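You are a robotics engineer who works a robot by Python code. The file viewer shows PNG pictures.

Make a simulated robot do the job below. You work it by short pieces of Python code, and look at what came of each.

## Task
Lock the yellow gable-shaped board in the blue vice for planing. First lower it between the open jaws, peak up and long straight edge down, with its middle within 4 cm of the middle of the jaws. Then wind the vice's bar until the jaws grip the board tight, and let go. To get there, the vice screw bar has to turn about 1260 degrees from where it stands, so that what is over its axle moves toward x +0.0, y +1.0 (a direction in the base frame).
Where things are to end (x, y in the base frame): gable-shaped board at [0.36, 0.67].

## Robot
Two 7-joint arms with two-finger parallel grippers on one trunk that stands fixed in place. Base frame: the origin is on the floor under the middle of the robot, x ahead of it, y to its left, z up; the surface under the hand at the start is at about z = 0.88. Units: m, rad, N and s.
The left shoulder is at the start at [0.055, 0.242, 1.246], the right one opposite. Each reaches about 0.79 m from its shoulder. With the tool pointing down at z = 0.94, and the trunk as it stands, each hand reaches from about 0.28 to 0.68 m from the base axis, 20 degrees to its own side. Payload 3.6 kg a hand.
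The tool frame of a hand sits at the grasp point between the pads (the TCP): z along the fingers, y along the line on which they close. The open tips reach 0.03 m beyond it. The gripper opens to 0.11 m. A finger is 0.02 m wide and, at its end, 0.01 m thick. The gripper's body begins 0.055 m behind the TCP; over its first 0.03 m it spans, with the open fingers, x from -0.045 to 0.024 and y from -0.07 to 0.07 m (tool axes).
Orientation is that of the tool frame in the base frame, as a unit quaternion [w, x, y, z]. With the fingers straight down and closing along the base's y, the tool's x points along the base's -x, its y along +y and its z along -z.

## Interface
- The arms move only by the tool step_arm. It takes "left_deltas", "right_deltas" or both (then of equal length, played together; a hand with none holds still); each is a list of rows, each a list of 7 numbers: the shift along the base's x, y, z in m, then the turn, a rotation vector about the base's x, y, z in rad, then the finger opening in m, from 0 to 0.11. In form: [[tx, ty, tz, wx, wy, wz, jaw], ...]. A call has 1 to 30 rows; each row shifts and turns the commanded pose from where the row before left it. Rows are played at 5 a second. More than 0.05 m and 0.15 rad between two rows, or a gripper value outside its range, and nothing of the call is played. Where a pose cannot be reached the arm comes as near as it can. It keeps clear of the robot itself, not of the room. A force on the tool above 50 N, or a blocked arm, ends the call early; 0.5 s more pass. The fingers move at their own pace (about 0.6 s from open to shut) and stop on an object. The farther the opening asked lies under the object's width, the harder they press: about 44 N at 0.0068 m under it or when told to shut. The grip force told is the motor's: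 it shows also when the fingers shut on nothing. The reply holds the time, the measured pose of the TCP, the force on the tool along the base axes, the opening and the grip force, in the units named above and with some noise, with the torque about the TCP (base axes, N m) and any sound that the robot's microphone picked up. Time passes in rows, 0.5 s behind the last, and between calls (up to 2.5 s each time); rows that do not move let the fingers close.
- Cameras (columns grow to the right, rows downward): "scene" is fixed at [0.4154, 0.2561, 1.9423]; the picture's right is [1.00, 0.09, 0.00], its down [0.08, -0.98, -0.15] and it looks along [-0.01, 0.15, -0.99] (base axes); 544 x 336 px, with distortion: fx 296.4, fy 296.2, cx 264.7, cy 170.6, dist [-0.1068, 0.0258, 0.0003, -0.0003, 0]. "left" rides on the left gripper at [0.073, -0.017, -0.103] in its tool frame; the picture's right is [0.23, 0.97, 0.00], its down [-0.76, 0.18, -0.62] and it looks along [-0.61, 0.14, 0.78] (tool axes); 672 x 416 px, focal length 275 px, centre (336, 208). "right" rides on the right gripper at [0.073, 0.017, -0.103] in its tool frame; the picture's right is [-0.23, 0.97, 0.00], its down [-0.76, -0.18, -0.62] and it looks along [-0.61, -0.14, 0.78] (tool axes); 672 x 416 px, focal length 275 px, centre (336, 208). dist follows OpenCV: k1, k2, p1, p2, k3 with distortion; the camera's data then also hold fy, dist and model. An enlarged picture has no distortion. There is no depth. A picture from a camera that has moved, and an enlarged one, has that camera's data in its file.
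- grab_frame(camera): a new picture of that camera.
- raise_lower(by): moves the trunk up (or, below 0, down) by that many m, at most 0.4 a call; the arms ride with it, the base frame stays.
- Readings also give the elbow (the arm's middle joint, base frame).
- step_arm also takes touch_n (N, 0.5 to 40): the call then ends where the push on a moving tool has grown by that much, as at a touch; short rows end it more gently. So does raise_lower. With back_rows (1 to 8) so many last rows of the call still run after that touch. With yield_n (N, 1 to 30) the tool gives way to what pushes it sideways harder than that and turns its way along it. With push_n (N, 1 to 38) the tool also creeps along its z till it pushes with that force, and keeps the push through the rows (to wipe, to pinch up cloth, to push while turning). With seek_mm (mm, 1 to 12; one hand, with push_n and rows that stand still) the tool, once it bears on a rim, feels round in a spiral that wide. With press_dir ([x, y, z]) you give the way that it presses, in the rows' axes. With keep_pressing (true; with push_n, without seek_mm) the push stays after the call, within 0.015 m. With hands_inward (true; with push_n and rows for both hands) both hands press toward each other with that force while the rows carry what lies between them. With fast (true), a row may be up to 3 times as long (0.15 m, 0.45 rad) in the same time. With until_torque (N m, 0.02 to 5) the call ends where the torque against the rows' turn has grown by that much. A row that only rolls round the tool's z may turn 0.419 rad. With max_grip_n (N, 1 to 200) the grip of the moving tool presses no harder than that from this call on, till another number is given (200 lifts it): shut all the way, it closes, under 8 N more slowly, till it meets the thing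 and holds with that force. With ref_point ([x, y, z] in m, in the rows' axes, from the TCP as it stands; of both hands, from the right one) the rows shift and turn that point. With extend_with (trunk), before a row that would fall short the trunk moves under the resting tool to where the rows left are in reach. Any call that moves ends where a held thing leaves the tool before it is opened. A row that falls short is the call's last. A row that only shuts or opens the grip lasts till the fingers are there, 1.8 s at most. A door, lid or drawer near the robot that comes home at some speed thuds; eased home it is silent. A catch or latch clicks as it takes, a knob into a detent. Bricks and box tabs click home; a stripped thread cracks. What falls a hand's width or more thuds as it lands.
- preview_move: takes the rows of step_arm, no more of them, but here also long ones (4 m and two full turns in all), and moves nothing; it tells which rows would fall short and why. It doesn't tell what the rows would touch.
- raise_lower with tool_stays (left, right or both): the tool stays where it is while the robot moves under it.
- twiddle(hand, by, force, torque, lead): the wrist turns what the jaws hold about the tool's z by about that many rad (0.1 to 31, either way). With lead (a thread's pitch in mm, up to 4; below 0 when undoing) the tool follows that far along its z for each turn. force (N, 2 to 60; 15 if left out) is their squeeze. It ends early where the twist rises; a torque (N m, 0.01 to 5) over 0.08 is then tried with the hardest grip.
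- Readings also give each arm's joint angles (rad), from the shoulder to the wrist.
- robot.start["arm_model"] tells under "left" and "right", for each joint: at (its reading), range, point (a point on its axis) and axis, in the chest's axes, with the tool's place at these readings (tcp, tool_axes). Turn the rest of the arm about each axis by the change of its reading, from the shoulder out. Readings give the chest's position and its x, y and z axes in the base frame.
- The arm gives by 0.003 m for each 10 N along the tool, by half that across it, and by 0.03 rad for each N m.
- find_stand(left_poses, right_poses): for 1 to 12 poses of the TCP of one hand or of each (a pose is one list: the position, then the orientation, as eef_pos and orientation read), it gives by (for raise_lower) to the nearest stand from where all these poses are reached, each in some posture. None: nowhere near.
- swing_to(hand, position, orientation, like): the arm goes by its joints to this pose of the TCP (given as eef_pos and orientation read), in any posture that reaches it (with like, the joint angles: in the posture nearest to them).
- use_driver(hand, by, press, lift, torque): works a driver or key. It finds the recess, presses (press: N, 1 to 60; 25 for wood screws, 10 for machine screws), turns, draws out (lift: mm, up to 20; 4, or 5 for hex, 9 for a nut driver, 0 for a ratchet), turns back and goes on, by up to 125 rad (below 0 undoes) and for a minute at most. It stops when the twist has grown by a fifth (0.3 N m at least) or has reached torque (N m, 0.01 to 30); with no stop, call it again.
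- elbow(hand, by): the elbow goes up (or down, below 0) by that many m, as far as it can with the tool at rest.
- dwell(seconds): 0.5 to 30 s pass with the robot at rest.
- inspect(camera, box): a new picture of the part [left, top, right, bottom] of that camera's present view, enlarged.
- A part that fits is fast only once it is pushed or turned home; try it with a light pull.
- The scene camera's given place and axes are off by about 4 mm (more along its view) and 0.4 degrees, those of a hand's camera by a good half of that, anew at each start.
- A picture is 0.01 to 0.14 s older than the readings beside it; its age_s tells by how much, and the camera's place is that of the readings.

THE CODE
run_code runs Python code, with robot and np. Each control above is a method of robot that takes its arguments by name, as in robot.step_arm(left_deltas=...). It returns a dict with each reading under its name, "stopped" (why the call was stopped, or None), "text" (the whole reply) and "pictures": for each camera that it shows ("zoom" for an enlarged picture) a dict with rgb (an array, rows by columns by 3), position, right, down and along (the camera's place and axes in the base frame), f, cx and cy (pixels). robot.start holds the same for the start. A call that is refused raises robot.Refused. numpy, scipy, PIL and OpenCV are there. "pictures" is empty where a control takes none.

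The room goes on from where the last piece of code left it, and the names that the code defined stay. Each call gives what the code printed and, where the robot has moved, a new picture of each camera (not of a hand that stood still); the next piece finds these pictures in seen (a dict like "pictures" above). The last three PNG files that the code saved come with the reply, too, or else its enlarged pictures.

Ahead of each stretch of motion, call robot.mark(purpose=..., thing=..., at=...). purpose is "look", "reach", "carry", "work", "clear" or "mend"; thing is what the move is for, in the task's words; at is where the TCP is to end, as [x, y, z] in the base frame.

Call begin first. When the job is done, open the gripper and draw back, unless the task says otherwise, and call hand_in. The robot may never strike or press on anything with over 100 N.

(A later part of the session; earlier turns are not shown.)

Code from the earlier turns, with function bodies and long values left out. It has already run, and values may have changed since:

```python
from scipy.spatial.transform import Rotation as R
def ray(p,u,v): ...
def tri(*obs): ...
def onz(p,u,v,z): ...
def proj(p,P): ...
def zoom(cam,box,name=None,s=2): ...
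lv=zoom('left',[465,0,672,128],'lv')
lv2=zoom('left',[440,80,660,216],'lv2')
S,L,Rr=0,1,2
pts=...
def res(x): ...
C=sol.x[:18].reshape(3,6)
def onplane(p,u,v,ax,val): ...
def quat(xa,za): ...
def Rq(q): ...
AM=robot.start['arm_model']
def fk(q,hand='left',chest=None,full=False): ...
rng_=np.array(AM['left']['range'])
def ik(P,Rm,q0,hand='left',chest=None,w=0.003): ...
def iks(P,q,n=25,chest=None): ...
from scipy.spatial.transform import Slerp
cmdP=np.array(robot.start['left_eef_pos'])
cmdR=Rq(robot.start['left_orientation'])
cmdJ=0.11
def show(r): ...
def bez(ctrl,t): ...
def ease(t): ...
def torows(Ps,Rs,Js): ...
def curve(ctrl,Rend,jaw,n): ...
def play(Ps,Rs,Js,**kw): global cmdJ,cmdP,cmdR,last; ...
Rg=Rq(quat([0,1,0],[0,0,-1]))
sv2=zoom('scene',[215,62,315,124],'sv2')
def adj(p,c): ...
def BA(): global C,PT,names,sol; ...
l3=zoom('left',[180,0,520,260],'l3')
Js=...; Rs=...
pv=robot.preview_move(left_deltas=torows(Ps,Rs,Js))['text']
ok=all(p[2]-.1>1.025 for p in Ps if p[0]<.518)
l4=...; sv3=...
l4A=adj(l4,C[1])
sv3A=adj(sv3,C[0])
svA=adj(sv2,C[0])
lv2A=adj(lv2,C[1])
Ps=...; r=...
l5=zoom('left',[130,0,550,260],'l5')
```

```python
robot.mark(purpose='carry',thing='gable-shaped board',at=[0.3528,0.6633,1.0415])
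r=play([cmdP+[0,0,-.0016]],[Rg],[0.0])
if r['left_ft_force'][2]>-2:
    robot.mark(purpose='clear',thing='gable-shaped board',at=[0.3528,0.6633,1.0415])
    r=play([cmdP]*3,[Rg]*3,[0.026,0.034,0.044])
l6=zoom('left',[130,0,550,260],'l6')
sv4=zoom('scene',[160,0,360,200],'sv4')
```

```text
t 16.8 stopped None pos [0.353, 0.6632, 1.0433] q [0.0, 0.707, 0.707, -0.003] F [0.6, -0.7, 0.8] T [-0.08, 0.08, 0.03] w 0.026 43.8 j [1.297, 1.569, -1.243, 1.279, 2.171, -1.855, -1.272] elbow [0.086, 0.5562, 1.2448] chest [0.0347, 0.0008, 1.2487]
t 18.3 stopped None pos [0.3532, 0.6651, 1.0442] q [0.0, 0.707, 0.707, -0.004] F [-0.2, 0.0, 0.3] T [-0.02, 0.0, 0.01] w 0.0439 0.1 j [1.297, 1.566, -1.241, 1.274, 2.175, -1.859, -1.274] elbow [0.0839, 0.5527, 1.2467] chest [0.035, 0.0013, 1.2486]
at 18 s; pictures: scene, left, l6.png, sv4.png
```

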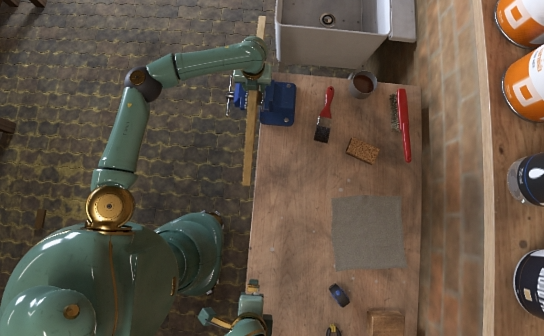

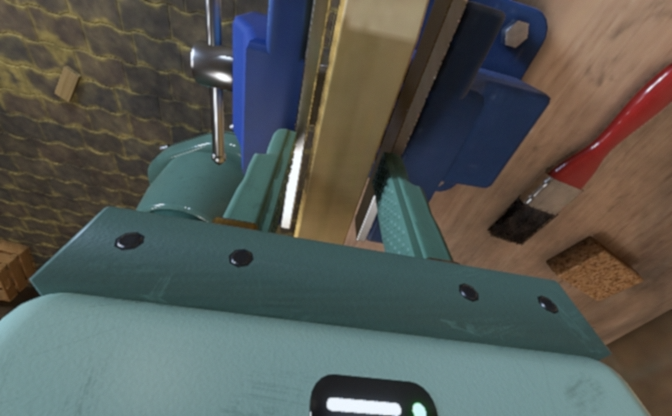

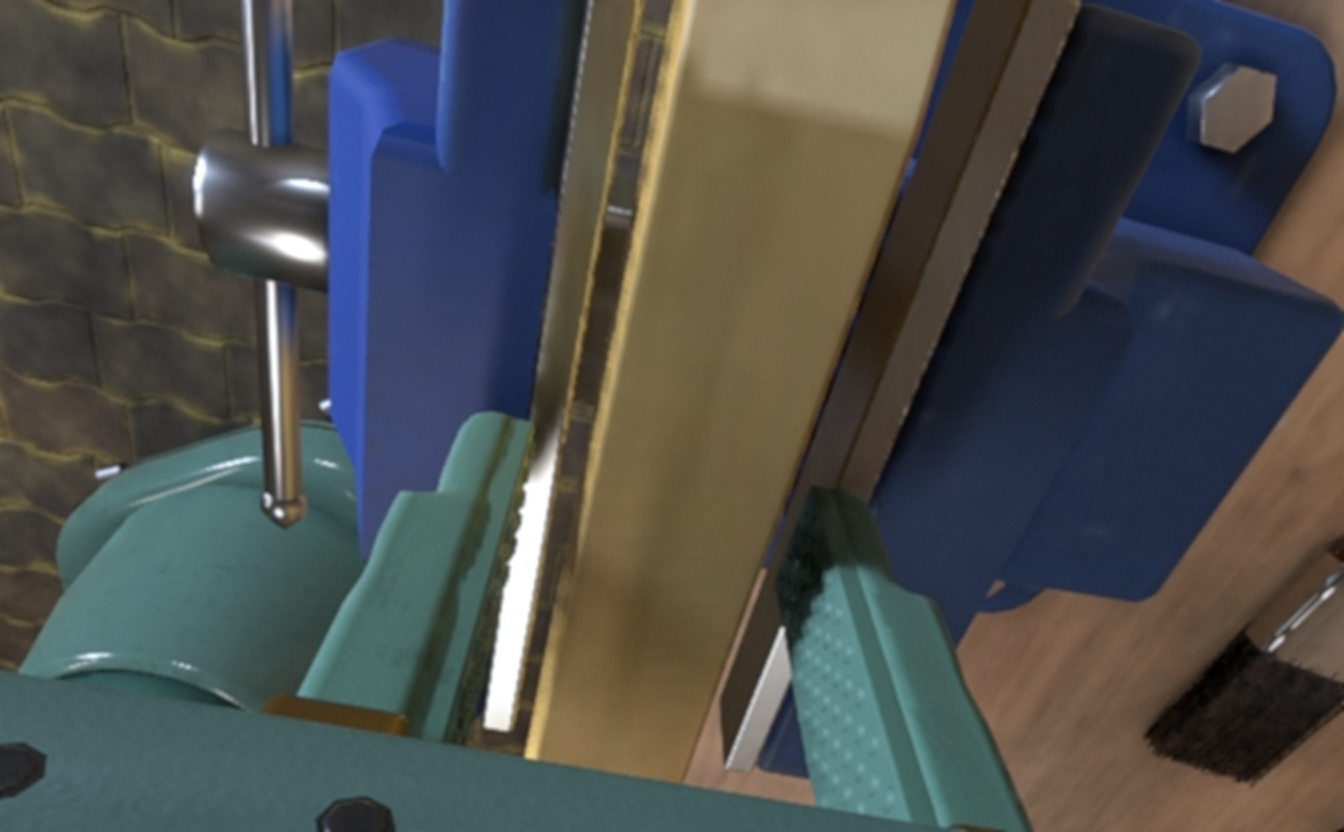

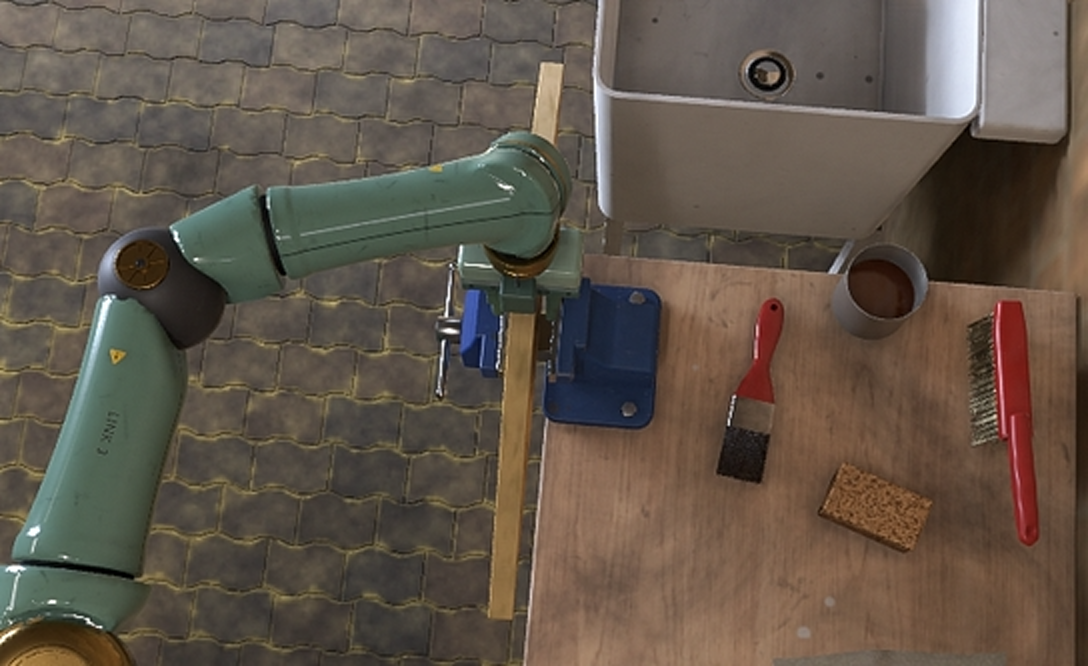

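```python
pts['knob_near'].append((L,l5,287,507));pts['bolt1'].append((L,l5,1240,106));pts['mjc1'].append((L,l5,366,560));pts['mjc2'].append((L,l5,378,155))
BA()
l5A=adj(l5,C[1]);print('hub',onz(l5A,276,210,.926),onz(l5A,331,220,.926),onz(l5A,198,200,.926))
Rc=Rq(quat([0,1,0],[1,0,0]))
HY,HZ,RAD=0.670,0.926,0.055
def crankP(a,x,rad=RAD): return np.array([x,HY-0.007+rad*np.sin(a),HZ-0.0005+rad*np.cos(a)])
a0=np.radians(55)
def approach(n,Rc):
    e=crankP(a0,.218)
    Ps,_,_=curve([cmdP+[0,0,.075],cmdP+[-.01,0,.11],[.2,.68,1.11],[.16,.70,.99],e+[-.04,0,0],e],Rc,0,n)
    ts=ease(np.arange(1,n+1)/n);sl=Slerp([0,1],R.concatenate([cmdR,Rc]))
    u=np.arange(1,n+1)/n
    s=np.clip((u-.2)/.72,0,1);s=.5*s+.5*ease(s)
    return Ps,[sl(k) for k in s],[0.044*(1-np.clip((k-.45)/.3,0,1)) for k in u]
Ps,Rs,Js=approach(14,Rc)
for a in a0+np.arange(0,13)*np.pi/6:
    Ps.append(crankP(a,.24));Rs.append(Rc);Js.append(0)
print(robot.preview_move(left_deltas=torows(Ps,Rs,Js))['text'])
q=np.array(last['left_joint angles'])
for P,Rn,J in zip(Ps,Rs,Js):
    q,e=ik(P,Rn.as_matrix(),q);print(P.round(3),(P+Rn.apply([0,0,.03])).round(3),round(J,3),q.round(2),round(e,4))
```

```text
[[ 0.0008  0.0014 -0.0005 -0.0056  0.0062 -0.0005]
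 [-0.0007  0.0029  0.0034 -0.0002  0.001  -0.0045]
 [ 0.0006  0.0003 -0.0003 -0.0008  0.001   0.0021]] 29.72045692622389
fj_near [0.3815 0.5983 1.0049]
fj_far [0.3812 0.7398 1.005 ]
fj_nb [0.3813 0.5977 0.983 ]
mj_near [0.3334 0.5988 1.0049]
mj_on [0.3276 0.5984 1.0051]
mj_far [0.3328 0.74   1.0049]
knob_far [0.2602 0.7457 0.9263]
b_tf_n [0.5167 0.4167 0.9788]
b_tf_f [0.5413 0.4181 0.978 ]
b_tn_n [0.5163 0.3069 0.9794]
b_e_n [0.518  0.0394 0.8844]
b_e_f [0.5425 0.0395 0.8862]
spot [0.4591 0.1354 0.879 ]
spot2 [0.4841 0.2482 0.8801]
spot3 [0.69   0.366  0.8799]
knob_near [0.2606 0.5935 0.9266]
paper [0.6562 0.3331 0.881 ]
bolt1 [0.4724 0.738  0.9021]
bolt2 [0.4724 0.603  0.9018]
mjc1 [0.3017 0.6352 1.0052]
mjc2 [0.3016 0.7032 1.005 ]
hub [0.2606 0.6699 0.926 ] [0.2726 0.6706 0.926 ] [0.2436 0.6679 0.926 ]
left hand would fall short: row 18, 19, 20, 21, 22, 23, 24, 25 (row 18: joint 1, 7 at its end (1 is at the shoulder); short by 0.017 m and 0.0 rad; another posture of the arm reaches the last pose; with extend_with the robot looks for a place from which the rows are in reach)
[0.353 0.663 1.046] [0.353 0.663 1.016] 0.044 [ 1.3   1.57 -1.24  1.29  2.17 -1.86 -1.26] 0.0
[0.352 0.663 1.058] [0.352 0.663 1.028] 0.044 [ 1.32  1.57 -1.22  1.29  2.19 -1.92 -1.23] 0.0
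[0.35  0.664 1.077] [0.351 0.664 1.047] 0.044 [ 1.35  1.59 -1.19  1.3   2.21 -1.98 -1.2 ] 0.0
[0.338 0.665 1.1  ] [0.342 0.665 1.07 ] 0.044 [ 1.38  1.69 -1.19  1.39  2.23 -1.89 -1.25] 0.0
[0.31  0.669 1.109] [0.317 0.669 1.08 ] 0.044 [ 1.45  1.85 -1.28  1.52  2.22 -1.68 -1.39] 0.0
[0.277 0.674 1.1  ] [0.289 0.674 1.072] 0.044 [ 1.58  2.03 -1.45  1.63  2.2  -1.44 -1.58] 0.0
[0.246 0.68  1.081] [0.264 0.68  1.056] 0.037 [ 1.77  2.19 -1.63  1.68  2.19 -1.26 -1.81] 0.0
[0.22  0.687 1.056] [0.242 0.687 1.035] 0.026 [ 1.99  2.33 -1.78  1.66  2.23 -1.17 -2.07] 0.0
[0.201 0.693 1.028] [0.226 0.693 1.012] 0.016 [ 2.22  2.46 -1.87  1.57  2.32 -1.18 -2.32] 0.0
[0.19  0.699 1.   ] [0.218 0.699 0.989] 0.005 [ 2.41  2.55 -1.91  1.43  2.44 -1.27 -2.53] 0.0
[0.19  0.704 0.974] [0.219 0.704 0.968] 0.0 [ 2.54  2.57 -1.96  1.26  2.6  -1.34 -2.73] 0.0
[0.202 0.707 0.96 ] [0.232 0.707 0.958] 0.0 [ 2.67  2.57 -1.98  1.12  2.69 -1.43 -2.83] 0.0
[0.214 0.708 0.957] [0.244 0.708 0.957] 0.0 [ 2.75  2.56 -1.99  1.05  2.73 -1.48 -2.87] 0.0
[0.218 0.708 0.957] [0.248 0.708 0.957] 0.0 [ 2.76  2.56 -2.    1.05  2.73 -1.47 -2.88] 0.0
[0.24  0.708 0.957] [0.27  0.708 0.957] 0 [ 2.8   2.55 -2.03  1.06  2.69 -1.42 -2.88] 0.0
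[0.24  0.718 0.93 ] [0.27  0.718 0.93 ] 0 [ 2.88  2.5  -2.06  0.85  2.72 -1.52 -2.95] 0.0
[0.24  0.713 0.902] [0.27  0.713 0.902] 0 [ 2.96  2.49 -2.05  0.72  2.71 -1.61 -3.  ] 0.0
[0.24  0.695 0.88 ] [0.27  0.695 0.88 ] 0 [ 2.97  2.57 -2.02  0.77  2.64 -1.6  -3.  ] 0.0038
[0.24  0.668 0.871] [0.27  0.668 0.871] 0 [ 2.97  2.57 -2.07  0.73  2.7  -1.67 -3.  ] 0.0155
[0.24  0.64  0.876] [0.27  0.64  0.876] 0 [ 2.89  2.57 -2.19  0.8   2.83 -1.65 -3.  ] 0.0322
[0.24  0.618 0.894] [0.27  0.618 0.894] 0 [ 2.67  2.57 -2.3   1.11  2.86 -1.37 -3.  ] 0.0436
[0.24  0.608 0.921] [0.27  0.608 0.921] 0 [ 2.52  2.57 -2.3   1.34  2.86 -1.17 -3.  ] 0.0445
[0.24  0.613 0.949] [0.27  0.613 0.949] 0 [ 2.45  2.57 -2.26  1.44  2.86 -1.08 -3.  ] 0.0377
[0.24  0.631 0.971] [0.27  0.631 0.971] 0 [ 2.45  2.57 -2.21  1.45  2.86 -1.06 -3.  ] 0.0259
[0.24  0.658 0.98 ] [0.27  0.658 0.98 ] 0 [ 2.5   2.57 -2.17  1.39  2.86 -1.11 -3.  ] 0.0116
[0.24  0.686 0.975] [0.27  0.686 0.975] 0 [ 2.59  2.55 -2.14  1.26  2.86 -1.2  -3.  ] 0.0
[0.24  0.708 0.957] [0.27  0.708 0.957] 0 [ 2.7   2.5  -2.15  1.06  2.86 -1.33 -3.  ] 0.0
at 18 s; pictures: scene
```

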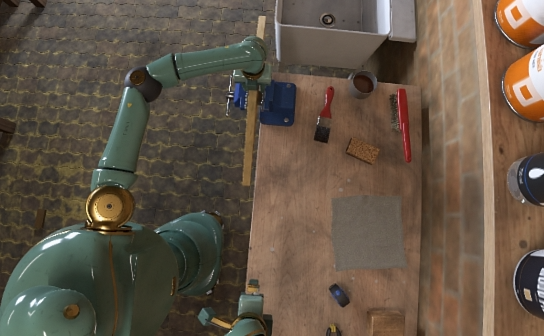

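```python
import time
m=AM['left'];AX=np.array(m['axis']);AX/=np.linalg.norm(AX,axis=1)[:,None];PJ=np.array(m['point']);AT=np.array(m['at'])
CP,CA=np.array(last['chest position']),np.array(last['chest axes']).T
def rod(a,t):
    K=np.array([[0,-a[2],a[1]],[a[2],0,-a[0]],[-a[1],a[0],0]]);return np.eye(3)+np.sin(t)*K+(1-np.cos(t))*K@K
def fkj(q,dz=0):
    Rm=CA.copy();t=CP+[0,0,dz];A=[];O=[]
    for i in range(7):
        A.append(Rm@AX[i]);O.append(Rm@PJ[i]+t);Ri=rod(AX[i],q[i]-AT[i]);t=t+Rm@(PJ[i]-Ri@PJ[i]);Rm=Rm@Ri
    P=Rm@np.array(m['tcp'])+t;A=np.array(A);O=np.array(O)
    return P,Rm@np.array(m['tool_axes']).T,np.r_[np.cross(A,P-O).T,A.T],O
def ik2(P,Rm,q,dz=0,it=12):
    q=q.copy()
    for _ in range(it):
        p,r,J,_o=fkj(q,dz);e=np.r_[P-p,.2*R.from_matrix(Rm@r.T).as_rotvec()];J[3:]*=.2
        if np.linalg.norm(e)<2e-4:break
        d=J.T@np.linalg.solve(J@J.T+1e-5*np.eye(6),e);d*=min(1,.15/np.abs(d).max());q=np.clip(q+d,rng_[:,0],rng_[:,1])
    return q,np.linalg.norm(e)
TIP=np.array([.006,0,.021])
def Rcr(roll,pitch,yaw): return R.from_euler('ZY',[yaw,pitch],degrees=True)*R.from_rotvec([np.radians(roll),0,0])*Rq(quat([0,1,0],[1,0,0]))
def crankP(a,xb,Rc,rad=RAD): return np.array([xb,HY-0.001+rad*np.sin(a),HZ-0.001+rad*np.cos(a)])-Rc.apply(TIP)
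def approach(n,Rc):
    e=crankP(a0,.238,Rc)
    Ps,_,_=curve([cmdP+[0,0,.085],cmdP+[-.01,0,.11],[.2,.68,1.11],[.17,.70,.99],e+[-.035,0,0],e],Rc,0,n)
    sl=Slerp([0,1],R.concatenate([cmdR,Rc]));u=np.arange(1,n+1)/n
    s=np.clip((u-.22)/.72,0,1);s=.5*s+.5*ease(s)
    return Ps,[sl(k) for k in s],[0.044*(1-np.clip((k-.45)/.3,0,1)) for k in u]
t0=time.time()
for pitch,yaw in[(0,0),(15,0),(0,15),(12,12),(-10,15)]:
  for roll in(-90,-45,0,45,90,135):
    Rc=Rcr(roll,pitch,yaw);Ps,Rs,Js=approach(16,Rc)
    for a in a0+np.arange(0,14)*np.pi/5: Ps.append(crankP(a,.26,Rc));Rs.append(Rc);Js.append(0)
    q=np.array(last['left_joint angles']);Q=[];em=0
    for P,Rn in zip(Ps,Rs):
        q,e=ik2(P,Rn.as_matrix(),q);Q.append(q);em=max(em,e)
    Q=np.array(Q)
    print(pitch,yaw,roll,round(em,3),Q[16:].min(0).round(1),Q[16:].max(0).round(1),robot.preview_move(left_deltas=torows(Ps,Rs,Js))['text'][:110])
print(time.time()-t0)
```

```text
0 0 -90 0.06 [ 2.5  2.4 -2.3  0.7  2.8 -1.6 -1.7] [ 2.9  2.6 -2.1  1.5  2.9 -1.  -1.4] left hand would fall short: row 21, 22, 23, 24, 25 (row 21: joint 2, 5 at its end (1 is at the shoulder); shor
0 0 -45 0.063 [ 2.5  2.5 -2.3  0.7  2.8 -1.6 -2.5] [ 2.9  2.6 -2.1  1.5  2.9 -1.  -2.2] left hand would fall short: row 21, 22, 23, 24, 25, 26 (row 21: joint 2, 5 at its end (1 is at the shoulder); 
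0 0 0 0.11 [ 2.5  2.5 -2.2  0.7  2.6 -1.6 -3. ] [ 3.   2.6 -2.   1.6  2.9 -1.  -2.9] left hand would fall short: row 19, 20, 21, 22, 23, 24, 25, 30 (row 19: joint 1, 7 at its end (1 is at the sho
0 0 45 0.222 [ 3.   2.6 -1.8  0.9  2.1 -1.9 -3. ] [ 3.   2.6 -1.5  1.7  2.2 -1.6 -3. ] left hand would fall short: row 12, 13, 14, 15, 16, 17, 18, 19, 20, 21, 22, 23, 24, 25, 26, 27, 28, 29, 30 (ro
0 0 90 0.266 [ 3.   2.6 -1.7  1.1  1.9 -1.9 -3. ] [ 3.   2.6 -1.4  1.8  2.  -1.6 -3. ] left hand would fall short: row 11, 12, 13, 14, 15, 16, 17, 18, 19, 20, 21, 22, 23, 24, 25, 26, 27, 28, 29, 30
0 0 135 0.101 [ 2.4  2.4 -2.3  0.5 -1.4  1.  -3. ] [ 3.   2.6 -2.1  1.5 -0.6  1.7 -3. ] left hand would fall short: row 18, 19, 20, 21, 22, 23, 24, 28, 29, 30 (row 18: joint 1, 2, 7 at its end (1 is
15 0 -90 0.006 [ 2.2  2.3 -2.4  1.   2.7 -1.1 -1.6] [ 2.6  2.6 -2.2  1.7  2.9 -0.7 -1.4] every row is in reach
15 0 -45 0.013 [ 2.2  2.4 -2.4  1.   2.7 -1.2 -2.4] [ 2.6  2.6 -2.2  1.7  2.9 -0.7 -2.1] every row is in reach
15 0 0 0.035 [ 2.2  2.4 -2.3  1.   2.5 -1.3 -3. ] [ 2.7  2.6 -2.1  1.7  2.8 -0.7 -2.8] left hand would fall short: row 21, 22 (row 21: joint 2, 7 at its end (1 is at the shoulder); short by 0.025 m
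15 0 45 0.216 [ 2.8  2.6 -1.9  1.   2.  -1.7 -3. ] [ 3.   2.6 -1.7  1.8  2.1 -1.4 -3. ] left hand would fall short: row 13, 14, 15, 16, 17, 18, 19, 20, 21, 22, 23, 24, 25, 26, 27, 28, 29, 30 (row 13
15 0 90 0.23 [ 3.   2.6 -1.8  1.2  1.8 -1.9 -3. ] [ 3.   2.6 -1.6  1.8  1.9 -1.7 -3. ] left hand would fall short: row 11, 12, 13, 14, 15, 16, 17, 18, 19, 20, 21, 22, 23, 24, 25, 26, 27, 28, 29, 30
15 0 135 0.369 [ 3.   2.6 -1.7  1.3  1.8 -1.8 -3. ] [ 3.   2.6 -1.5  1.9  1.8 -1.6 -3. ] every row is in reach
0 15 -90 0.124 [ 2.4  2.6 -2.4  1.1  2.9 -1.  -2. ] [ 2.7  2.6 -2.2  1.8  2.9 -0.5 -1.7] left hand would fall short: row 14, 15, 16, 17, 18, 19, 20, 21, 22, 23, 24, 25, 26, 27, 28, 29, 30 (row 14: jo
0 15 -45 0.127 [ 2.4  2.6 -2.4  1.1  2.9 -1.  -2.8] [ 2.7  2.6 -2.2  1.8  2.9 -0.5 -2.5] left hand would fall short: row 14, 15, 16, 17, 18, 19, 20, 21, 22, 23, 24, 25, 26, 27, 28, 29, 30 (row 14: jo
0 15 0 0.203 [ 2.5  2.6 -2.2  1.2  2.4 -1.1 -3. ] [ 2.9  2.6 -2.   1.8  2.6 -0.6 -3. ] left hand would fall short: row 13, 14, 15, 16, 17, 18, 19, 20, 21, 22, 23, 24, 25, 26, 27, 28, 29, 30 (row 13
0 15 45 0.333 [ 2.8  2.6 -2.   1.3  1.9 -1.3 -3. ] [ 3.   2.6 -1.7  2.1  2.  -1.  -3. ] left hand would fall short: row 12, 13, 14, 15, 16, 17, 18, 19, 20, 21, 22, 23, 24, 25, 26, 27, 28, 29, 30 (ro
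0 15 90 0.034 [ 2.2  2.3 -2.6  1.  -0.2  0.6 -2.9] [ 2.6  2.6 -2.4  1.7  0.4  1.  -2.6] left hand would fall short: row 21, 22, 23 (row 21: joint 2, 3 at its end (1 is at the shoulder); short by 0.0
0 15 135 0.121 [ 2.4  2.6 -2.4  1.  -0.9  0.6 -3. ] [ 2.8  2.6 -2.2  1.7 -0.3  1.1 -3. ] every row is in reach
12 12 -90 0.04 [ 2.2  2.5 -2.4  1.2  2.8 -0.8 -1.9] [ 2.5  2.6 -2.2  1.8  2.9 -0.4 -1.5] left hand would fall short: row 21, 22, 23, 24 (row 21: joint 2, 5 at its end (1 is at the shoulder); short by
12 12 -45 0.043 [ 2.2  2.5 -2.4  1.2  2.6 -0.9 -2.7] [ 2.6  2.6 -2.2  1.8  2.9 -0.4 -2.1] left hand would fall short: row 21, 22, 23, 24 (row 21: joint 2, 5 at its end (1 is at the shoulder); short by
12 12 0 0.095 [ 2.2  2.5 -2.3  1.2  2.5 -0.9 -3. ] [ 2.7  2.6 -2.2  1.8  2.7 -0.4 -2.9] left hand would fall short: row 19, 20, 21, 22, 23, 24, 25, 29, 30 (row 19: joint 2, 7 at its end (1 is at the
12 12 45 0.279 [ 2.6  2.6 -2.1  1.3  1.8 -1.4 -3. ] [ 3.   2.6 -1.8  2.   2.  -0.8 -3. ] left hand would fall short: row 13, 14, 15, 16, 17, 18, 19, 20, 21, 22, 23, 24, 25, 26, 27, 28, 29, 30 (row 13
12 12 90 0.278 [ 3.   2.6 -1.8  1.4  1.8 -1.5 -3. ] [ 3.   2.6 -1.7  2.1  1.8 -1.4 -3. ] left hand would fall short: row 12, 13, 14, 15, 16, 17, 18, 19, 20, 21, 22 (row 12: joint 2, 7 at its end (1 i
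12 12 135 0.025 [ 2.1  2.4 -2.5  1.2 -0.5  0.4 -3. ] [ 2.5  2.6 -2.3  1.8 -0.2  0.8 -2.9] every row is in reach
-10 15 -90 0.173 [ 2.6  2.6 -2.3  0.9  2.9 -1.3 -2. ] [ 2.9  2.6 -2.1  1.7  2.9 -0.8 -1.7] left hand would fall short: row 13, 14, 15, 16, 17, 18, 19, 20, 21, 22, 23, 24, 25, 26, 27, 28, 29, 30 (row 13
-10 15 -45 0.176 [ 2.6  2.6 -2.3  0.9  2.9 -1.3 -2.8] [ 2.9  2.6 -2.1  1.7  2.9 -0.8 -2.5] left hand would fall short: row 13, 14, 15, 16, 17, 18, 19, 20, 21, 22, 23, 24, 25, 26, 27, 28, 29, 30 (row 13
-10 15 0 0.286 [ 2.7  2.6 -2.1  1.   2.5 -1.4 -3. ] [ 3.   2.6 -1.9  1.8  2.6 -0.8 -3. ] left hand would fall short: row 12, 13, 14, 15, 16, 17, 18, 19, 20, 21, 22, 23, 24, 25, 26, 27, 28, 29, 30 (ro
-10 15 45 0.332 [ 3.   2.6 -1.9  1.2  2.  -1.4 -3. ] [ 3.   2.6 -1.7  2.1  2.1 -1.2 -3. ] left hand would fall short: row 11, 12, 13, 14, 15, 16, 17, 18, 19, 20, 21, 22, 23, 24, 25, 26, 27, 28, 29, 30
-10 15 90 0.061 [ 2.3  2.4 -2.6  0.8 -0.3  0.9 -3. ] [ 2.8  2.6 -2.5  1.6  0.3  1.3 -2.7] left hand would fall short: row 21, 22, 23, 24, 25 (row 21: joint 2, 3 at its end (1 is at the shoulder); shor
-10 15 135 0.22 [ 2.6  2.6 -2.3  0.8 -1.2  0.8 -3. ] [ 3.   2.6 -2.   1.7 -0.5  1.4 -3. ] every row is in reach
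14.541257858276367
at 18 s; pictures: scene
```

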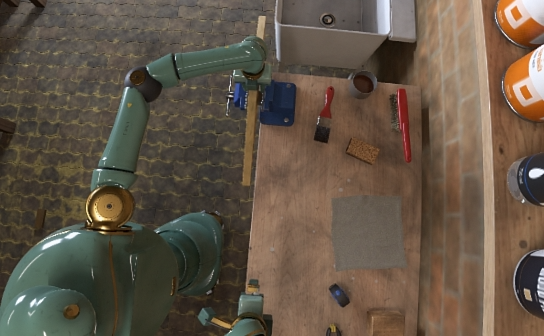

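```python
np.set_printoptions(suppress=True,linewidth=160)
qs,_=ik2(np.array([.352,.664,1.10]),Rg.as_matrix(),np.array(last['left_joint angles']),it=50)
print(qs.round(2))
cands={'A':[0.0,0.38,1.48,1.1,2.3,-1.8,-1.1],'A2':[-.25,0.45,1.2,1.1,2.5,-1.5,-1.3],'B':[.8,1.43,-2.44,1.1,-.8,-2.05,1.0],'C':[.8,1.43,-2.44,1.1,1.02,2.08,-1.94]}
plans={}
for nm,roll in[('A',-90),('A',-45),('A',0),('A2',-90),('B',90),('B',180),('C',0)]:
    Rc=Rcr(roll,0,0);P=crankP(a0,.225,Rc)
    q0=np.array(cands[nm]);q0[6]+=-np.radians(roll-{'A':-90,'A2':-90,'B':90,'C':0}[nm])
    qe,e=ik2(P,Rc.as_matrix(),q0,it=100);print('==',nm,roll,P.round(3),qe.round(2),round(e,4),'tool x',Rc.apply([1,0,0]).round(1))
    print(np.array([np.r_[fkj(qs+(qe-qs)*t)[0],fkj(qs+(qe-qs)*t)[1][:,2],fkj(qs+(qe-qs)*t)[3][3]] for t in np.linspace(0,1,9)]).round(3))
    q=qe.copy();Q=[];em=0
    for a in np.arange(0,3.6*2*np.pi,.3):
        q,e=ik2(crankP(a0+a,.26+a/2/np.pi*.0063,Rc),Rc.as_matrix(),q);Q.append(q);em=max(em,e)
    Q=np.array(Q);print('circle',round(em,4),Q.min(0).round(2),Q.max(0).round(2));plans[nm,roll]=(P,Rc,qe)
```

```text
[ 1.39  1.56 -1.14  1.27  2.25 -2.12 -1.13]
== A -90 [0.204 0.714 0.963] [-0.09  0.53  1.51  1.02  2.38 -1.85 -1.01] 0.0002 tool x [ 0.  0. -1.]
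[[ 0.352  0.664  1.1   -0.     0.    -1.     0.087  0.554  1.25 ]
 [ 0.418  0.621  1.12   0.169 -0.111 -0.979  0.121  0.549  1.236]
 [ 0.464  0.58   1.131  0.316 -0.277 -0.908  0.146  0.54   1.21 ]
 [ 0.489  0.555  1.132  0.442 -0.452 -0.775  0.159  0.529  1.174]
 [ 0.492  0.554  1.123  0.565 -0.58  -0.587  0.158  0.515  1.133]
 [ 0.472  0.578  1.099  0.696 -0.613 -0.375  0.142  0.499  1.09 ]
 [ 0.422  0.622  1.059  0.834 -0.522 -0.182  0.11   0.48   1.05 ]
 [ 0.334  0.673  1.01   0.95  -0.308 -0.05   0.064  0.456  1.017]
 [ 0.204  0.714  0.963  1.    -0.     0.     0.008  0.427  0.998]]
circle 0.0 [-0.06  0.18  1.41  0.67  2.21 -1.85 -1.31] [ 0.08  0.63  1.48  1.52  2.3  -1.67 -0.88]
== A -45 [0.204 0.71  0.961] [-0.09  0.52  1.51  1.04  2.38 -1.85 -1.79] 0.0001 tool x [ 0.   0.7 -0.7]
[[ 0.352  0.664  1.1   -0.     0.    -1.     0.087  0.554  1.25 ]
 [ 0.419  0.619  1.12   0.169 -0.111 -0.979  0.122  0.548  1.236]
 [ 0.466  0.577  1.13   0.315 -0.28  -0.907  0.147  0.539  1.209]
 [ 0.491  0.551  1.132  0.44  -0.457 -0.773  0.161  0.528  1.173]
 [ 0.494  0.549  1.122  0.562 -0.586 -0.584  0.159  0.514  1.131]
 [ 0.474  0.573  1.098  0.693 -0.619 -0.37   0.143  0.497  1.087]
 [ 0.424  0.617  1.059  0.831 -0.527 -0.176  0.11   0.477  1.047]
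 [ 0.335  0.668  1.008  0.95  -0.31  -0.047  0.064  0.452  1.014]
 [ 0.204  0.71   0.961  1.    -0.     0.     0.007  0.422  0.995]]
circle 0.0 [-0.06  0.17  1.41  0.7   2.2  -1.85 -2.08] [ 0.07  0.61  1.48  1.53  2.3  -1.67 -1.67]
== A 0 [0.204 0.708 0.957] [-0.09  0.51  1.51  1.04  2.37 -1.85 -2.59] 0.0001 tool x [0. 1. 0.]
[[ 0.352  0.664  1.1   -0.     0.    -1.     0.087  0.554  1.25 ]
 [ 0.419  0.619  1.12   0.169 -0.112 -0.979  0.122  0.548  1.236]
 [ 0.466  0.577  1.13   0.315 -0.281 -0.907  0.148  0.539  1.209]
 [ 0.491  0.551  1.131  0.44  -0.458 -0.772  0.161  0.528  1.173]
 [ 0.494  0.548  1.121  0.561 -0.588 -0.583  0.16   0.514  1.13 ]
 [ 0.474  0.572  1.097  0.692 -0.621 -0.368  0.143  0.497  1.087]
 [ 0.424  0.616  1.056  0.831 -0.528 -0.174  0.111  0.476  1.046]
 [ 0.335  0.667  1.005  0.949 -0.311 -0.045  0.065  0.451  1.013]
 [ 0.204  0.708  0.957  1.    -0.     0.     0.007  0.421  0.994]]
circle 0.0 [-0.05  0.16  1.41  0.69  2.21 -1.85 -2.88] [ 0.08  0.6   1.48  1.52  2.3  -1.67 -2.46]
== A2 -90 [0.204 0.714 0.963] [-0.32  0.57  1.27  1.02  2.63 -1.59 -1.2 ] 0.0001 tool x [ 0.  0. -1.]
[[ 0.352  0.664  1.1   -0.     0.    -1.     0.087  0.554  1.25 ]
 [ 0.415  0.614  1.103  0.142 -0.148 -0.979  0.12   0.549  1.234]
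 [ 0.46   0.565  1.098  0.262 -0.344 -0.902  0.143  0.54   1.205]
 [ 0.484  0.532  1.088  0.371 -0.537 -0.757  0.152  0.529  1.166]
 [ 0.489  0.523  1.073  0.492 -0.669 -0.557  0.145  0.516  1.124]
 [ 0.47   0.544  1.05   0.64  -0.69  -0.338  0.12   0.501  1.082]
 [ 0.422  0.592  1.019  0.804 -0.576 -0.151  0.08   0.482  1.047]
 [ 0.335  0.654  0.985  0.942 -0.332 -0.037  0.026  0.46   1.023]
 [ 0.204  0.714  0.963  1.    -0.     0.    -0.037  0.434  1.017]]
circle 0.0 [-0.34  0.25  1.12  0.67  2.42 -1.67 -1.45] [-0.09  0.67  1.21  1.52  2.6  -1.28 -1.12]
== B 90 [0.204 0.714 0.951] [ 0.62  1.44 -2.39  0.97 -0.55 -2.22  1.31] 0.0 tool x [0. 0. 1.]
[[ 0.352  0.664  1.1   -0.     0.    -1.     0.087  0.554  1.25 ]
 [ 0.288  0.73   1.046 -0.353  0.319 -0.879  0.092  0.554  1.241]
 [ 0.227  0.787  1.036 -0.597  0.591 -0.543  0.094  0.553  1.231]
 [ 0.189  0.827  1.056 -0.624  0.777 -0.086  0.094  0.552  1.22 ]
 [ 0.185  0.846  1.083 -0.401  0.848  0.346  0.092  0.552  1.211]
 [ 0.207  0.842  1.093  0.013  0.792  0.611  0.087  0.551  1.202]
 [ 0.234  0.814  1.07   0.487  0.612  0.623  0.082  0.55   1.194]
 [ 0.239  0.769  1.017  0.859  0.334  0.387  0.075  0.55   1.187]
 [ 0.204  0.714  0.951  1.    -0.     0.     0.067  0.549  1.183]]
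circle 0.0002 [ 0.39  1.11 -2.57  0.56 -1.23 -2.23  0.69] [ 1.2   1.72 -2.33  1.48 -0.28 -1.67  1.41]
== B 180 [0.204 0.72  0.957] [ 0.62  1.44 -2.39  0.95 -0.56 -2.22 -0.24] 0.0001 tool x [ 0. -1.  0.]
[[ 0.352  0.664  1.1   -0.     0.    -1.     0.087  0.554  1.25 ]
 [ 0.288  0.731  1.046 -0.354  0.319 -0.879  0.091  0.554  1.241]
 [ 0.225  0.788  1.037 -0.6    0.589 -0.542  0.093  0.553  1.231]
 [ 0.187  0.829  1.058 -0.629  0.773 -0.083  0.093  0.553  1.221]
 [ 0.182  0.849  1.087 -0.408  0.843  0.352  0.091  0.552  1.211]
 [ 0.204  0.844  1.098  0.007  0.785  0.62   0.086  0.551  1.203]
 [ 0.231  0.818  1.076  0.483  0.606  0.632  0.081  0.551  1.195]
 [ 0.238  0.774  1.023  0.858  0.33   0.394  0.073  0.55   1.189]
 [ 0.204  0.72   0.957  1.    -0.     0.     0.066  0.55   1.185]]
circle 0.0002 [ 0.39  1.11 -2.57  0.53 -1.26 -2.22 -0.88] [ 1.21  1.73 -2.33  1.47 -0.28 -1.65 -0.14]
== C 0 [0.204 0.708 0.957] [ 0.74  1.47 -2.47  1.04  0.98  2.21 -1.87] 0.0001 tool x [0. 1. 0.]
[[ 0.352  0.664  1.1   -0.     0.    -1.     0.087  0.554  1.25 ]
 [ 0.384  0.672  1.027  0.152  0.017 -0.988  0.09   0.554  1.242]
 [ 0.4    0.699  0.965  0.319  0.136 -0.938  0.091  0.554  1.233]
 [ 0.4    0.73   0.921  0.487  0.276 -0.829  0.091  0.553  1.224]
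 [ 0.386  0.75   0.897  0.654  0.356 -0.668  0.088  0.553  1.216]
 [ 0.359  0.75   0.891  0.809  0.331 -0.486  0.084  0.552  1.208]
 [ 0.319  0.735  0.899  0.926  0.217 -0.309  0.078  0.552  1.202]
 [ 0.265  0.715  0.922  0.986  0.079 -0.145  0.072  0.552  1.198]
 [ 0.204  0.708  0.957  1.    -0.     0.     0.065  0.551  1.195]]
circle 0.0002 [ 0.52  1.14 -2.57  0.69  0.9   1.64 -2.15] [ 1.13  1.74 -2.31  1.52  1.35  2.22 -1.69]
at 18 s; pictures: none, as the robot has not moved
```

```python
def lower_elbow(q,by):
    q=q.copy();P,Rm,J,O=fkj(q);z0=O[3][2]
    for _ in range(400):
        p,r,J,O=fkj(q)
        if O[3][2]<z0-by:break
        n=np.linalg.svd(J)[2][-1]
        if fkj(q+.01*n)[3][3][2]>O[3][2]:n=-n
        q,_e=ik2(P,Rm,np.clip(q+.02*n,rng_[:,0],rng_[:,1]))
    return q
qn=np.array(last['left_joint angles'])
for by in(.04,.07,.10,.13):
  q1=lower_elbow(qn,by);print('by',by,q1.round(2),fkj(q1)[3][3].round(3))
  for roll in(-90,-45,0):
    Rc=Rcr(roll,0,0);Ps,Rs,Js=approach(22,Rc)
    for a in np.arange(0,3.6*2*np.pi,.3): Ps.append(crankP(a0+a,.26+a*.001,Rc));Rs.append(Rc);Js.append(0)
    q=q1.copy();Q=[];em=0
    for P,Rn in zip(Ps,Rs):
        q,e=ik2(P,Rn.as_matrix(),q);Q.append(q);em=max(em,e)
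    Q=np.array(Q)
    print('   ',roll,round(em,3),Q[22:].min(0).round(1),Q[22:].max(0).round(1),'max step',np.abs(np.diff(Q,axis=0)).max().round(2))
```

```text
by 0.04 [ 0.19  1.42  0.08  1.27  2.09 -2.09 -1.17] [0.088 0.551 1.205]
    -90 0.0 [ 0.3  0.2  1.7  0.7  1.8 -2.3 -1.2] [ 0.4  0.6  1.9  1.5  2.2 -2.1 -0.6] max step 0.25
    -45 0.0 [ 0.4  0.2  1.9  0.7  1.5 -2.8 -1.9] [ 0.6  0.7  2.3  1.5  2.2 -2.3 -1.2] max step 0.28
    0 0.0 [ 0.5  0.3  2.   0.7  1.4 -2.9 -2.7] [ 0.7  0.7  2.4  1.5  2.3 -2.4 -1.9] max step 0.3
by 0.07 [ 0.27  1.3   0.18  1.27  2.04 -2.29 -1.08] [0.096 0.545 1.174]
    -90 0.0 [ 0.3  0.2  1.8  0.7  1.8 -2.3 -1.2] [ 0.4  0.7  2.   1.5  2.2 -2.1 -0.6] max step 0.25
    -45 0.0 [ 0.4  0.2  1.9  0.7  1.4 -2.9 -1.9] [ 0.7  0.7  2.4  1.5  2.2 -2.4 -1.2] max step 0.25
    0 0.0 [ 0.5  0.3  2.   0.7  1.4 -2.9 -2.7] [ 0.7  0.8  2.5  1.5  2.3 -2.4 -1.9] max step 0.27
by 0.1 [ 0.36  1.17  0.28  1.27  2.01 -2.53 -0.97] [0.11  0.534 1.145]
    -90 0.0 [ 0.3  0.2  1.8  0.7  1.7 -2.5 -1.2] [ 0.5  0.7  2.1  1.5  2.2 -2.2 -0.5] max step 0.24
    -45 0.0 [ 0.5  0.3  1.9  0.7  1.4 -2.9 -1.9] [ 0.7  0.7  2.4  1.5  2.3 -2.4 -1.1] max step 0.24
    0 0.0 [ 0.5  0.3  2.   0.7  1.4 -2.9 -2.7] [ 0.7  0.8  2.5  1.5  2.3 -2.4 -1.9] max step 0.27
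by 0.13 [ 0.46  1.04  0.39  1.27  2.07 -2.86 -0.79] [0.132 0.518 1.118]
    -90 0.0 [ 0.4  0.2  1.9  0.7  1.4 -2.9 -1.2] [ 0.7  0.7  2.3  1.5  2.2 -2.3 -0.4] max step 0.23
    -45 0.0 [ 0.5  0.3  1.9  0.7  1.4 -2.9 -1.9] [ 0.7  0.8  2.5  1.5  2.3 -2.4 -1.1] max step 0.26
    0 0.0 [ 0.5  0.3  2.   0.7  1.4 -2.9 -2.7] [ 0.7  0.8  2.5  1.5  2.3 -2.4 -1.9] max step 0.27
at 18 s; pictures: none, as the robot has not moved
```

```python
TIP=np.array([0.0,0,.020]);RAD=.058;HY=.6695
def crankP(a,xb,Rc,rad=None):
    rad=rad or RAD
    return np.array([xb,HY+rad*np.sin(a),HZ+rad*np.cos(a)])-Rc.apply(TIP)-OFF
OFF=np.array([0,.001,.002])
Rc=Rcr(-90,0,0)
Pup=np.array([.350,.664,1.105])
qs,_=ik2(Pup,Rg.as_matrix(),qn,it=50)
q1=lower_elbow(qn,.035)
Ps,Rs,Js=approach(22,Rc);q=q1.copy();Q=[]
for P,Rn in zip(Ps,Rs):
    q,e=ik2(P,Rn.as_matrix(),q);Q.append(q)
for k in(8,10,12,14):
    print(k,Ps[k].round(3),Q[k].round(2))
    print(np.array([np.r_[fkj(qs+(Q[k]-qs)*t)[0],fkj(qs+(Q[k]-qs)*t)[1][:,2],fkj(qs+(Q[k]-qs)*t)[1][:,0]] for t in np.linspace(0,1,7)]).round(3))
```

```text
8 [0.29  0.672 1.107] [-0.16  1.19  0.99  1.34  2.41 -2.61 -0.71]
[[ 0.35   0.664  1.105 -0.     0.    -1.     0.     1.     0.   ]
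 [ 0.375  0.642  1.119  0.041 -0.027 -0.999  0.038  0.999 -0.026]
 [ 0.389  0.625  1.123  0.082 -0.079 -0.994  0.055  0.996 -0.074]
 [ 0.388  0.618  1.12   0.125 -0.141 -0.982  0.042  0.99  -0.137]
 [ 0.373  0.625  1.114  0.172 -0.196 -0.965 -0.008  0.98  -0.2  ]
 [ 0.34   0.644  1.108  0.225 -0.227 -0.948 -0.095  0.963 -0.253]
 [ 0.289  0.672  1.107  0.28  -0.215 -0.936 -0.216  0.936 -0.28 ]]
10 [0.251 0.681 1.083] [-0.19  1.    1.23  1.34  2.44 -2.62 -0.66]
[[ 0.35   0.664  1.105 -0.     0.    -1.     0.     1.     0.   ]
 [ 0.389  0.631  1.123  0.074 -0.051 -0.996  0.057  0.997 -0.047]
 [ 0.409  0.606  1.127  0.145 -0.142 -0.979  0.083  0.988 -0.131]
 [ 0.408  0.598  1.121  0.216 -0.246 -0.945  0.064  0.969 -0.238]
 [ 0.383  0.61   1.108  0.297 -0.328 -0.897 -0.01   0.938 -0.346]
 [ 0.332  0.641  1.092  0.39  -0.356 -0.849 -0.136  0.89  -0.435]
 [ 0.251  0.681  1.083  0.484 -0.304 -0.82  -0.304  0.82  -0.484]]
12 [0.22  0.69  1.051] [-0.14  0.84  1.4   1.28  2.42 -2.58 -0.67]
[[ 0.35   0.664  1.105 -0.     0.    -1.     0.     1.     0.   ]
 [ 0.402  0.624  1.129  0.114 -0.071 -0.991  0.069  0.996 -0.064]
 [ 0.428  0.595  1.135  0.219 -0.198 -0.955  0.1    0.979 -0.18 ]
 [ 0.427  0.588  1.128  0.321 -0.336 -0.886  0.076  0.941 -0.33 ]
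 [ 0.396  0.608  1.107  0.435 -0.432 -0.79  -0.01   0.875 -0.484]
 [ 0.328  0.647  1.077  0.565 -0.44  -0.698 -0.153  0.775 -0.613]
 [ 0.22   0.69   1.051  0.69  -0.333 -0.643 -0.333  0.643 -0.69 ]]
14 [0.199 0.699 1.015] [-0.04  0.72  1.56  1.17  2.36 -2.52 -0.71]
[[ 0.35   0.664  1.105 -0.     0.    -1.     0.     1.     0.   ]
 [ 0.412  0.623  1.138  0.159 -0.084 -0.984  0.068  0.995 -0.074]
 [ 0.443  0.593  1.15   0.3   -0.237 -0.924  0.098  0.971 -0.217]
 [ 0.442  0.591  1.143  0.431 -0.394 -0.812  0.074  0.912 -0.404]
 [ 0.406  0.618  1.113  0.569 -0.487 -0.662 -0.01   0.802 -0.598]
 [ 0.327  0.661  1.065  0.721 -0.459 -0.52  -0.141  0.637 -0.758]
 [ 0.199  0.699  1.015  0.854 -0.288 -0.433 -0.287  0.433 -0.854]]
at 18 s; pictures: none, as the robot has not moved
```

```python
robot.mark(purpose='clear',thing='gable-shaped board',at=[0.345,0.665,1.10])
r=play(*curve([cmdP+[0,0,.035],cmdP+[0,0,.052],[.345,.665,1.098]],Rg,0.05,5))
robot.mark(purpose='reach',thing='vice screw bar',at=[0.241,0.717,0.959])
last=robot.elbow(hand='left',by=-0.04);show(last);print(last['text'].splitlines()[-1])
def approach2(n,Rc):
    e=crankP(a0,.238,Rc)
    Ps,Rs,Js=curve([cmdP+[-.09,0.005,.015],[.19,.69,1.06],[.18,.71,.97],e+[-.02,0,0],e],Rc,0,n)
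    return Ps,Rs,[cmdJ*(1-min(1,(i+1)/(n*.6))) for i in range(n)]
Ps,Rs,Js=approach2(16,Rc)
for a in a0+np.arange(0,14)*np.pi/5: Ps.append(crankP(a,.26,Rc));Rs.append(Rc);Js.append(0)
print(robot.preview_move(left_deltas=torows(Ps,Rs,Js))['text'])
print(np.array([np.r_[P,P+Rn.apply([0,0,.03]),P+Rn.apply([.09,-.017,-.09])] for P,Rn in zip(Ps[:16],Rs)]).round(3))
```

```text
t 19.8 stopped None pos [0.3436, 0.666, 1.0997] q [0.002, 0.708, 0.706, -0.003] F [0.6, 0.7, 0.8] T [0.01, 0.0, 0.02] w 0.051 0.0 j [1.368, 1.592, -1.136, 1.297, 2.262, -2.103, -1.147] elbow [0.0781, 0.555, 1.2521] chest [0.035, 0.0013, 1.2486]
t 21.8 stopped None pos [0.3435, 0.666, 1.0994] q [0.001, 0.708, 0.706, -0.004] F [0.9, -0.4, 0.3] T [-0.02, 0.0, 0.01] w 0.051 0.0 j [1.37, 1.592, -1.136, 1.297, 2.264, -2.107, -1.145] elbow [0.0781, 0.555, 1.2521] chest [0.0362, 0.0012, 1.2467]
chest axes: [[0.9951, 0.0, -0.0987], [0.0, 1.0, -0.0003], [0.0987, 0.0003, 0.9951]]
left hand would fall short: row 21, 22, 23, 24, 25 (row 21: joint 2, 5 at its end (1 is at the shoulder); short by 0.028 m and 0.0 rad; another posture of the arm reaches the last pose; with extend_with the robot looks for a place from which the rows are in reach)
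[[0.343 0.665 1.098 0.343 0.665 1.068 0.323 0.756 1.187]
 [0.335 0.666 1.099 0.337 0.664 1.069 0.31  0.759 1.184]
 [0.323 0.667 1.1   0.327 0.664 1.07  0.288 0.762 1.178]
 [0.308 0.668 1.1   0.313 0.663 1.071 0.26  0.767 1.167]
 [0.289 0.671 1.096 0.297 0.664 1.069 0.226 0.77  1.15 ]
 [0.268 0.675 1.089 0.28  0.666 1.063 0.191 0.771 1.125]
 [0.247 0.679 1.077 0.264 0.67  1.054 0.157 0.769 1.093]
 [0.229 0.685 1.061 0.249 0.675 1.041 0.128 0.764 1.056]
 [0.214 0.691 1.042 0.238 0.682 1.026 0.106 0.756 1.016]
 [0.204 0.697 1.021 0.23  0.689 1.009 0.093 0.745 0.976]
 [0.198 0.703 1.001 0.226 0.697 0.992 0.089 0.734 0.94 ]
 [0.196 0.709 0.982 0.226 0.704 0.976 0.092 0.724 0.909]
 [0.2   0.713 0.967 0.23  0.71  0.964 0.101 0.714 0.886]
 [0.208 0.715 0.959 0.238 0.714 0.958 0.114 0.707 0.873]
 [0.216 0.716 0.957 0.246 0.716 0.957 0.124 0.701 0.868]
 [0.218 0.716 0.957 0.248 0.716 0.957 0.128 0.699 0.867]]
at 22 s; pictures: scene, left
```

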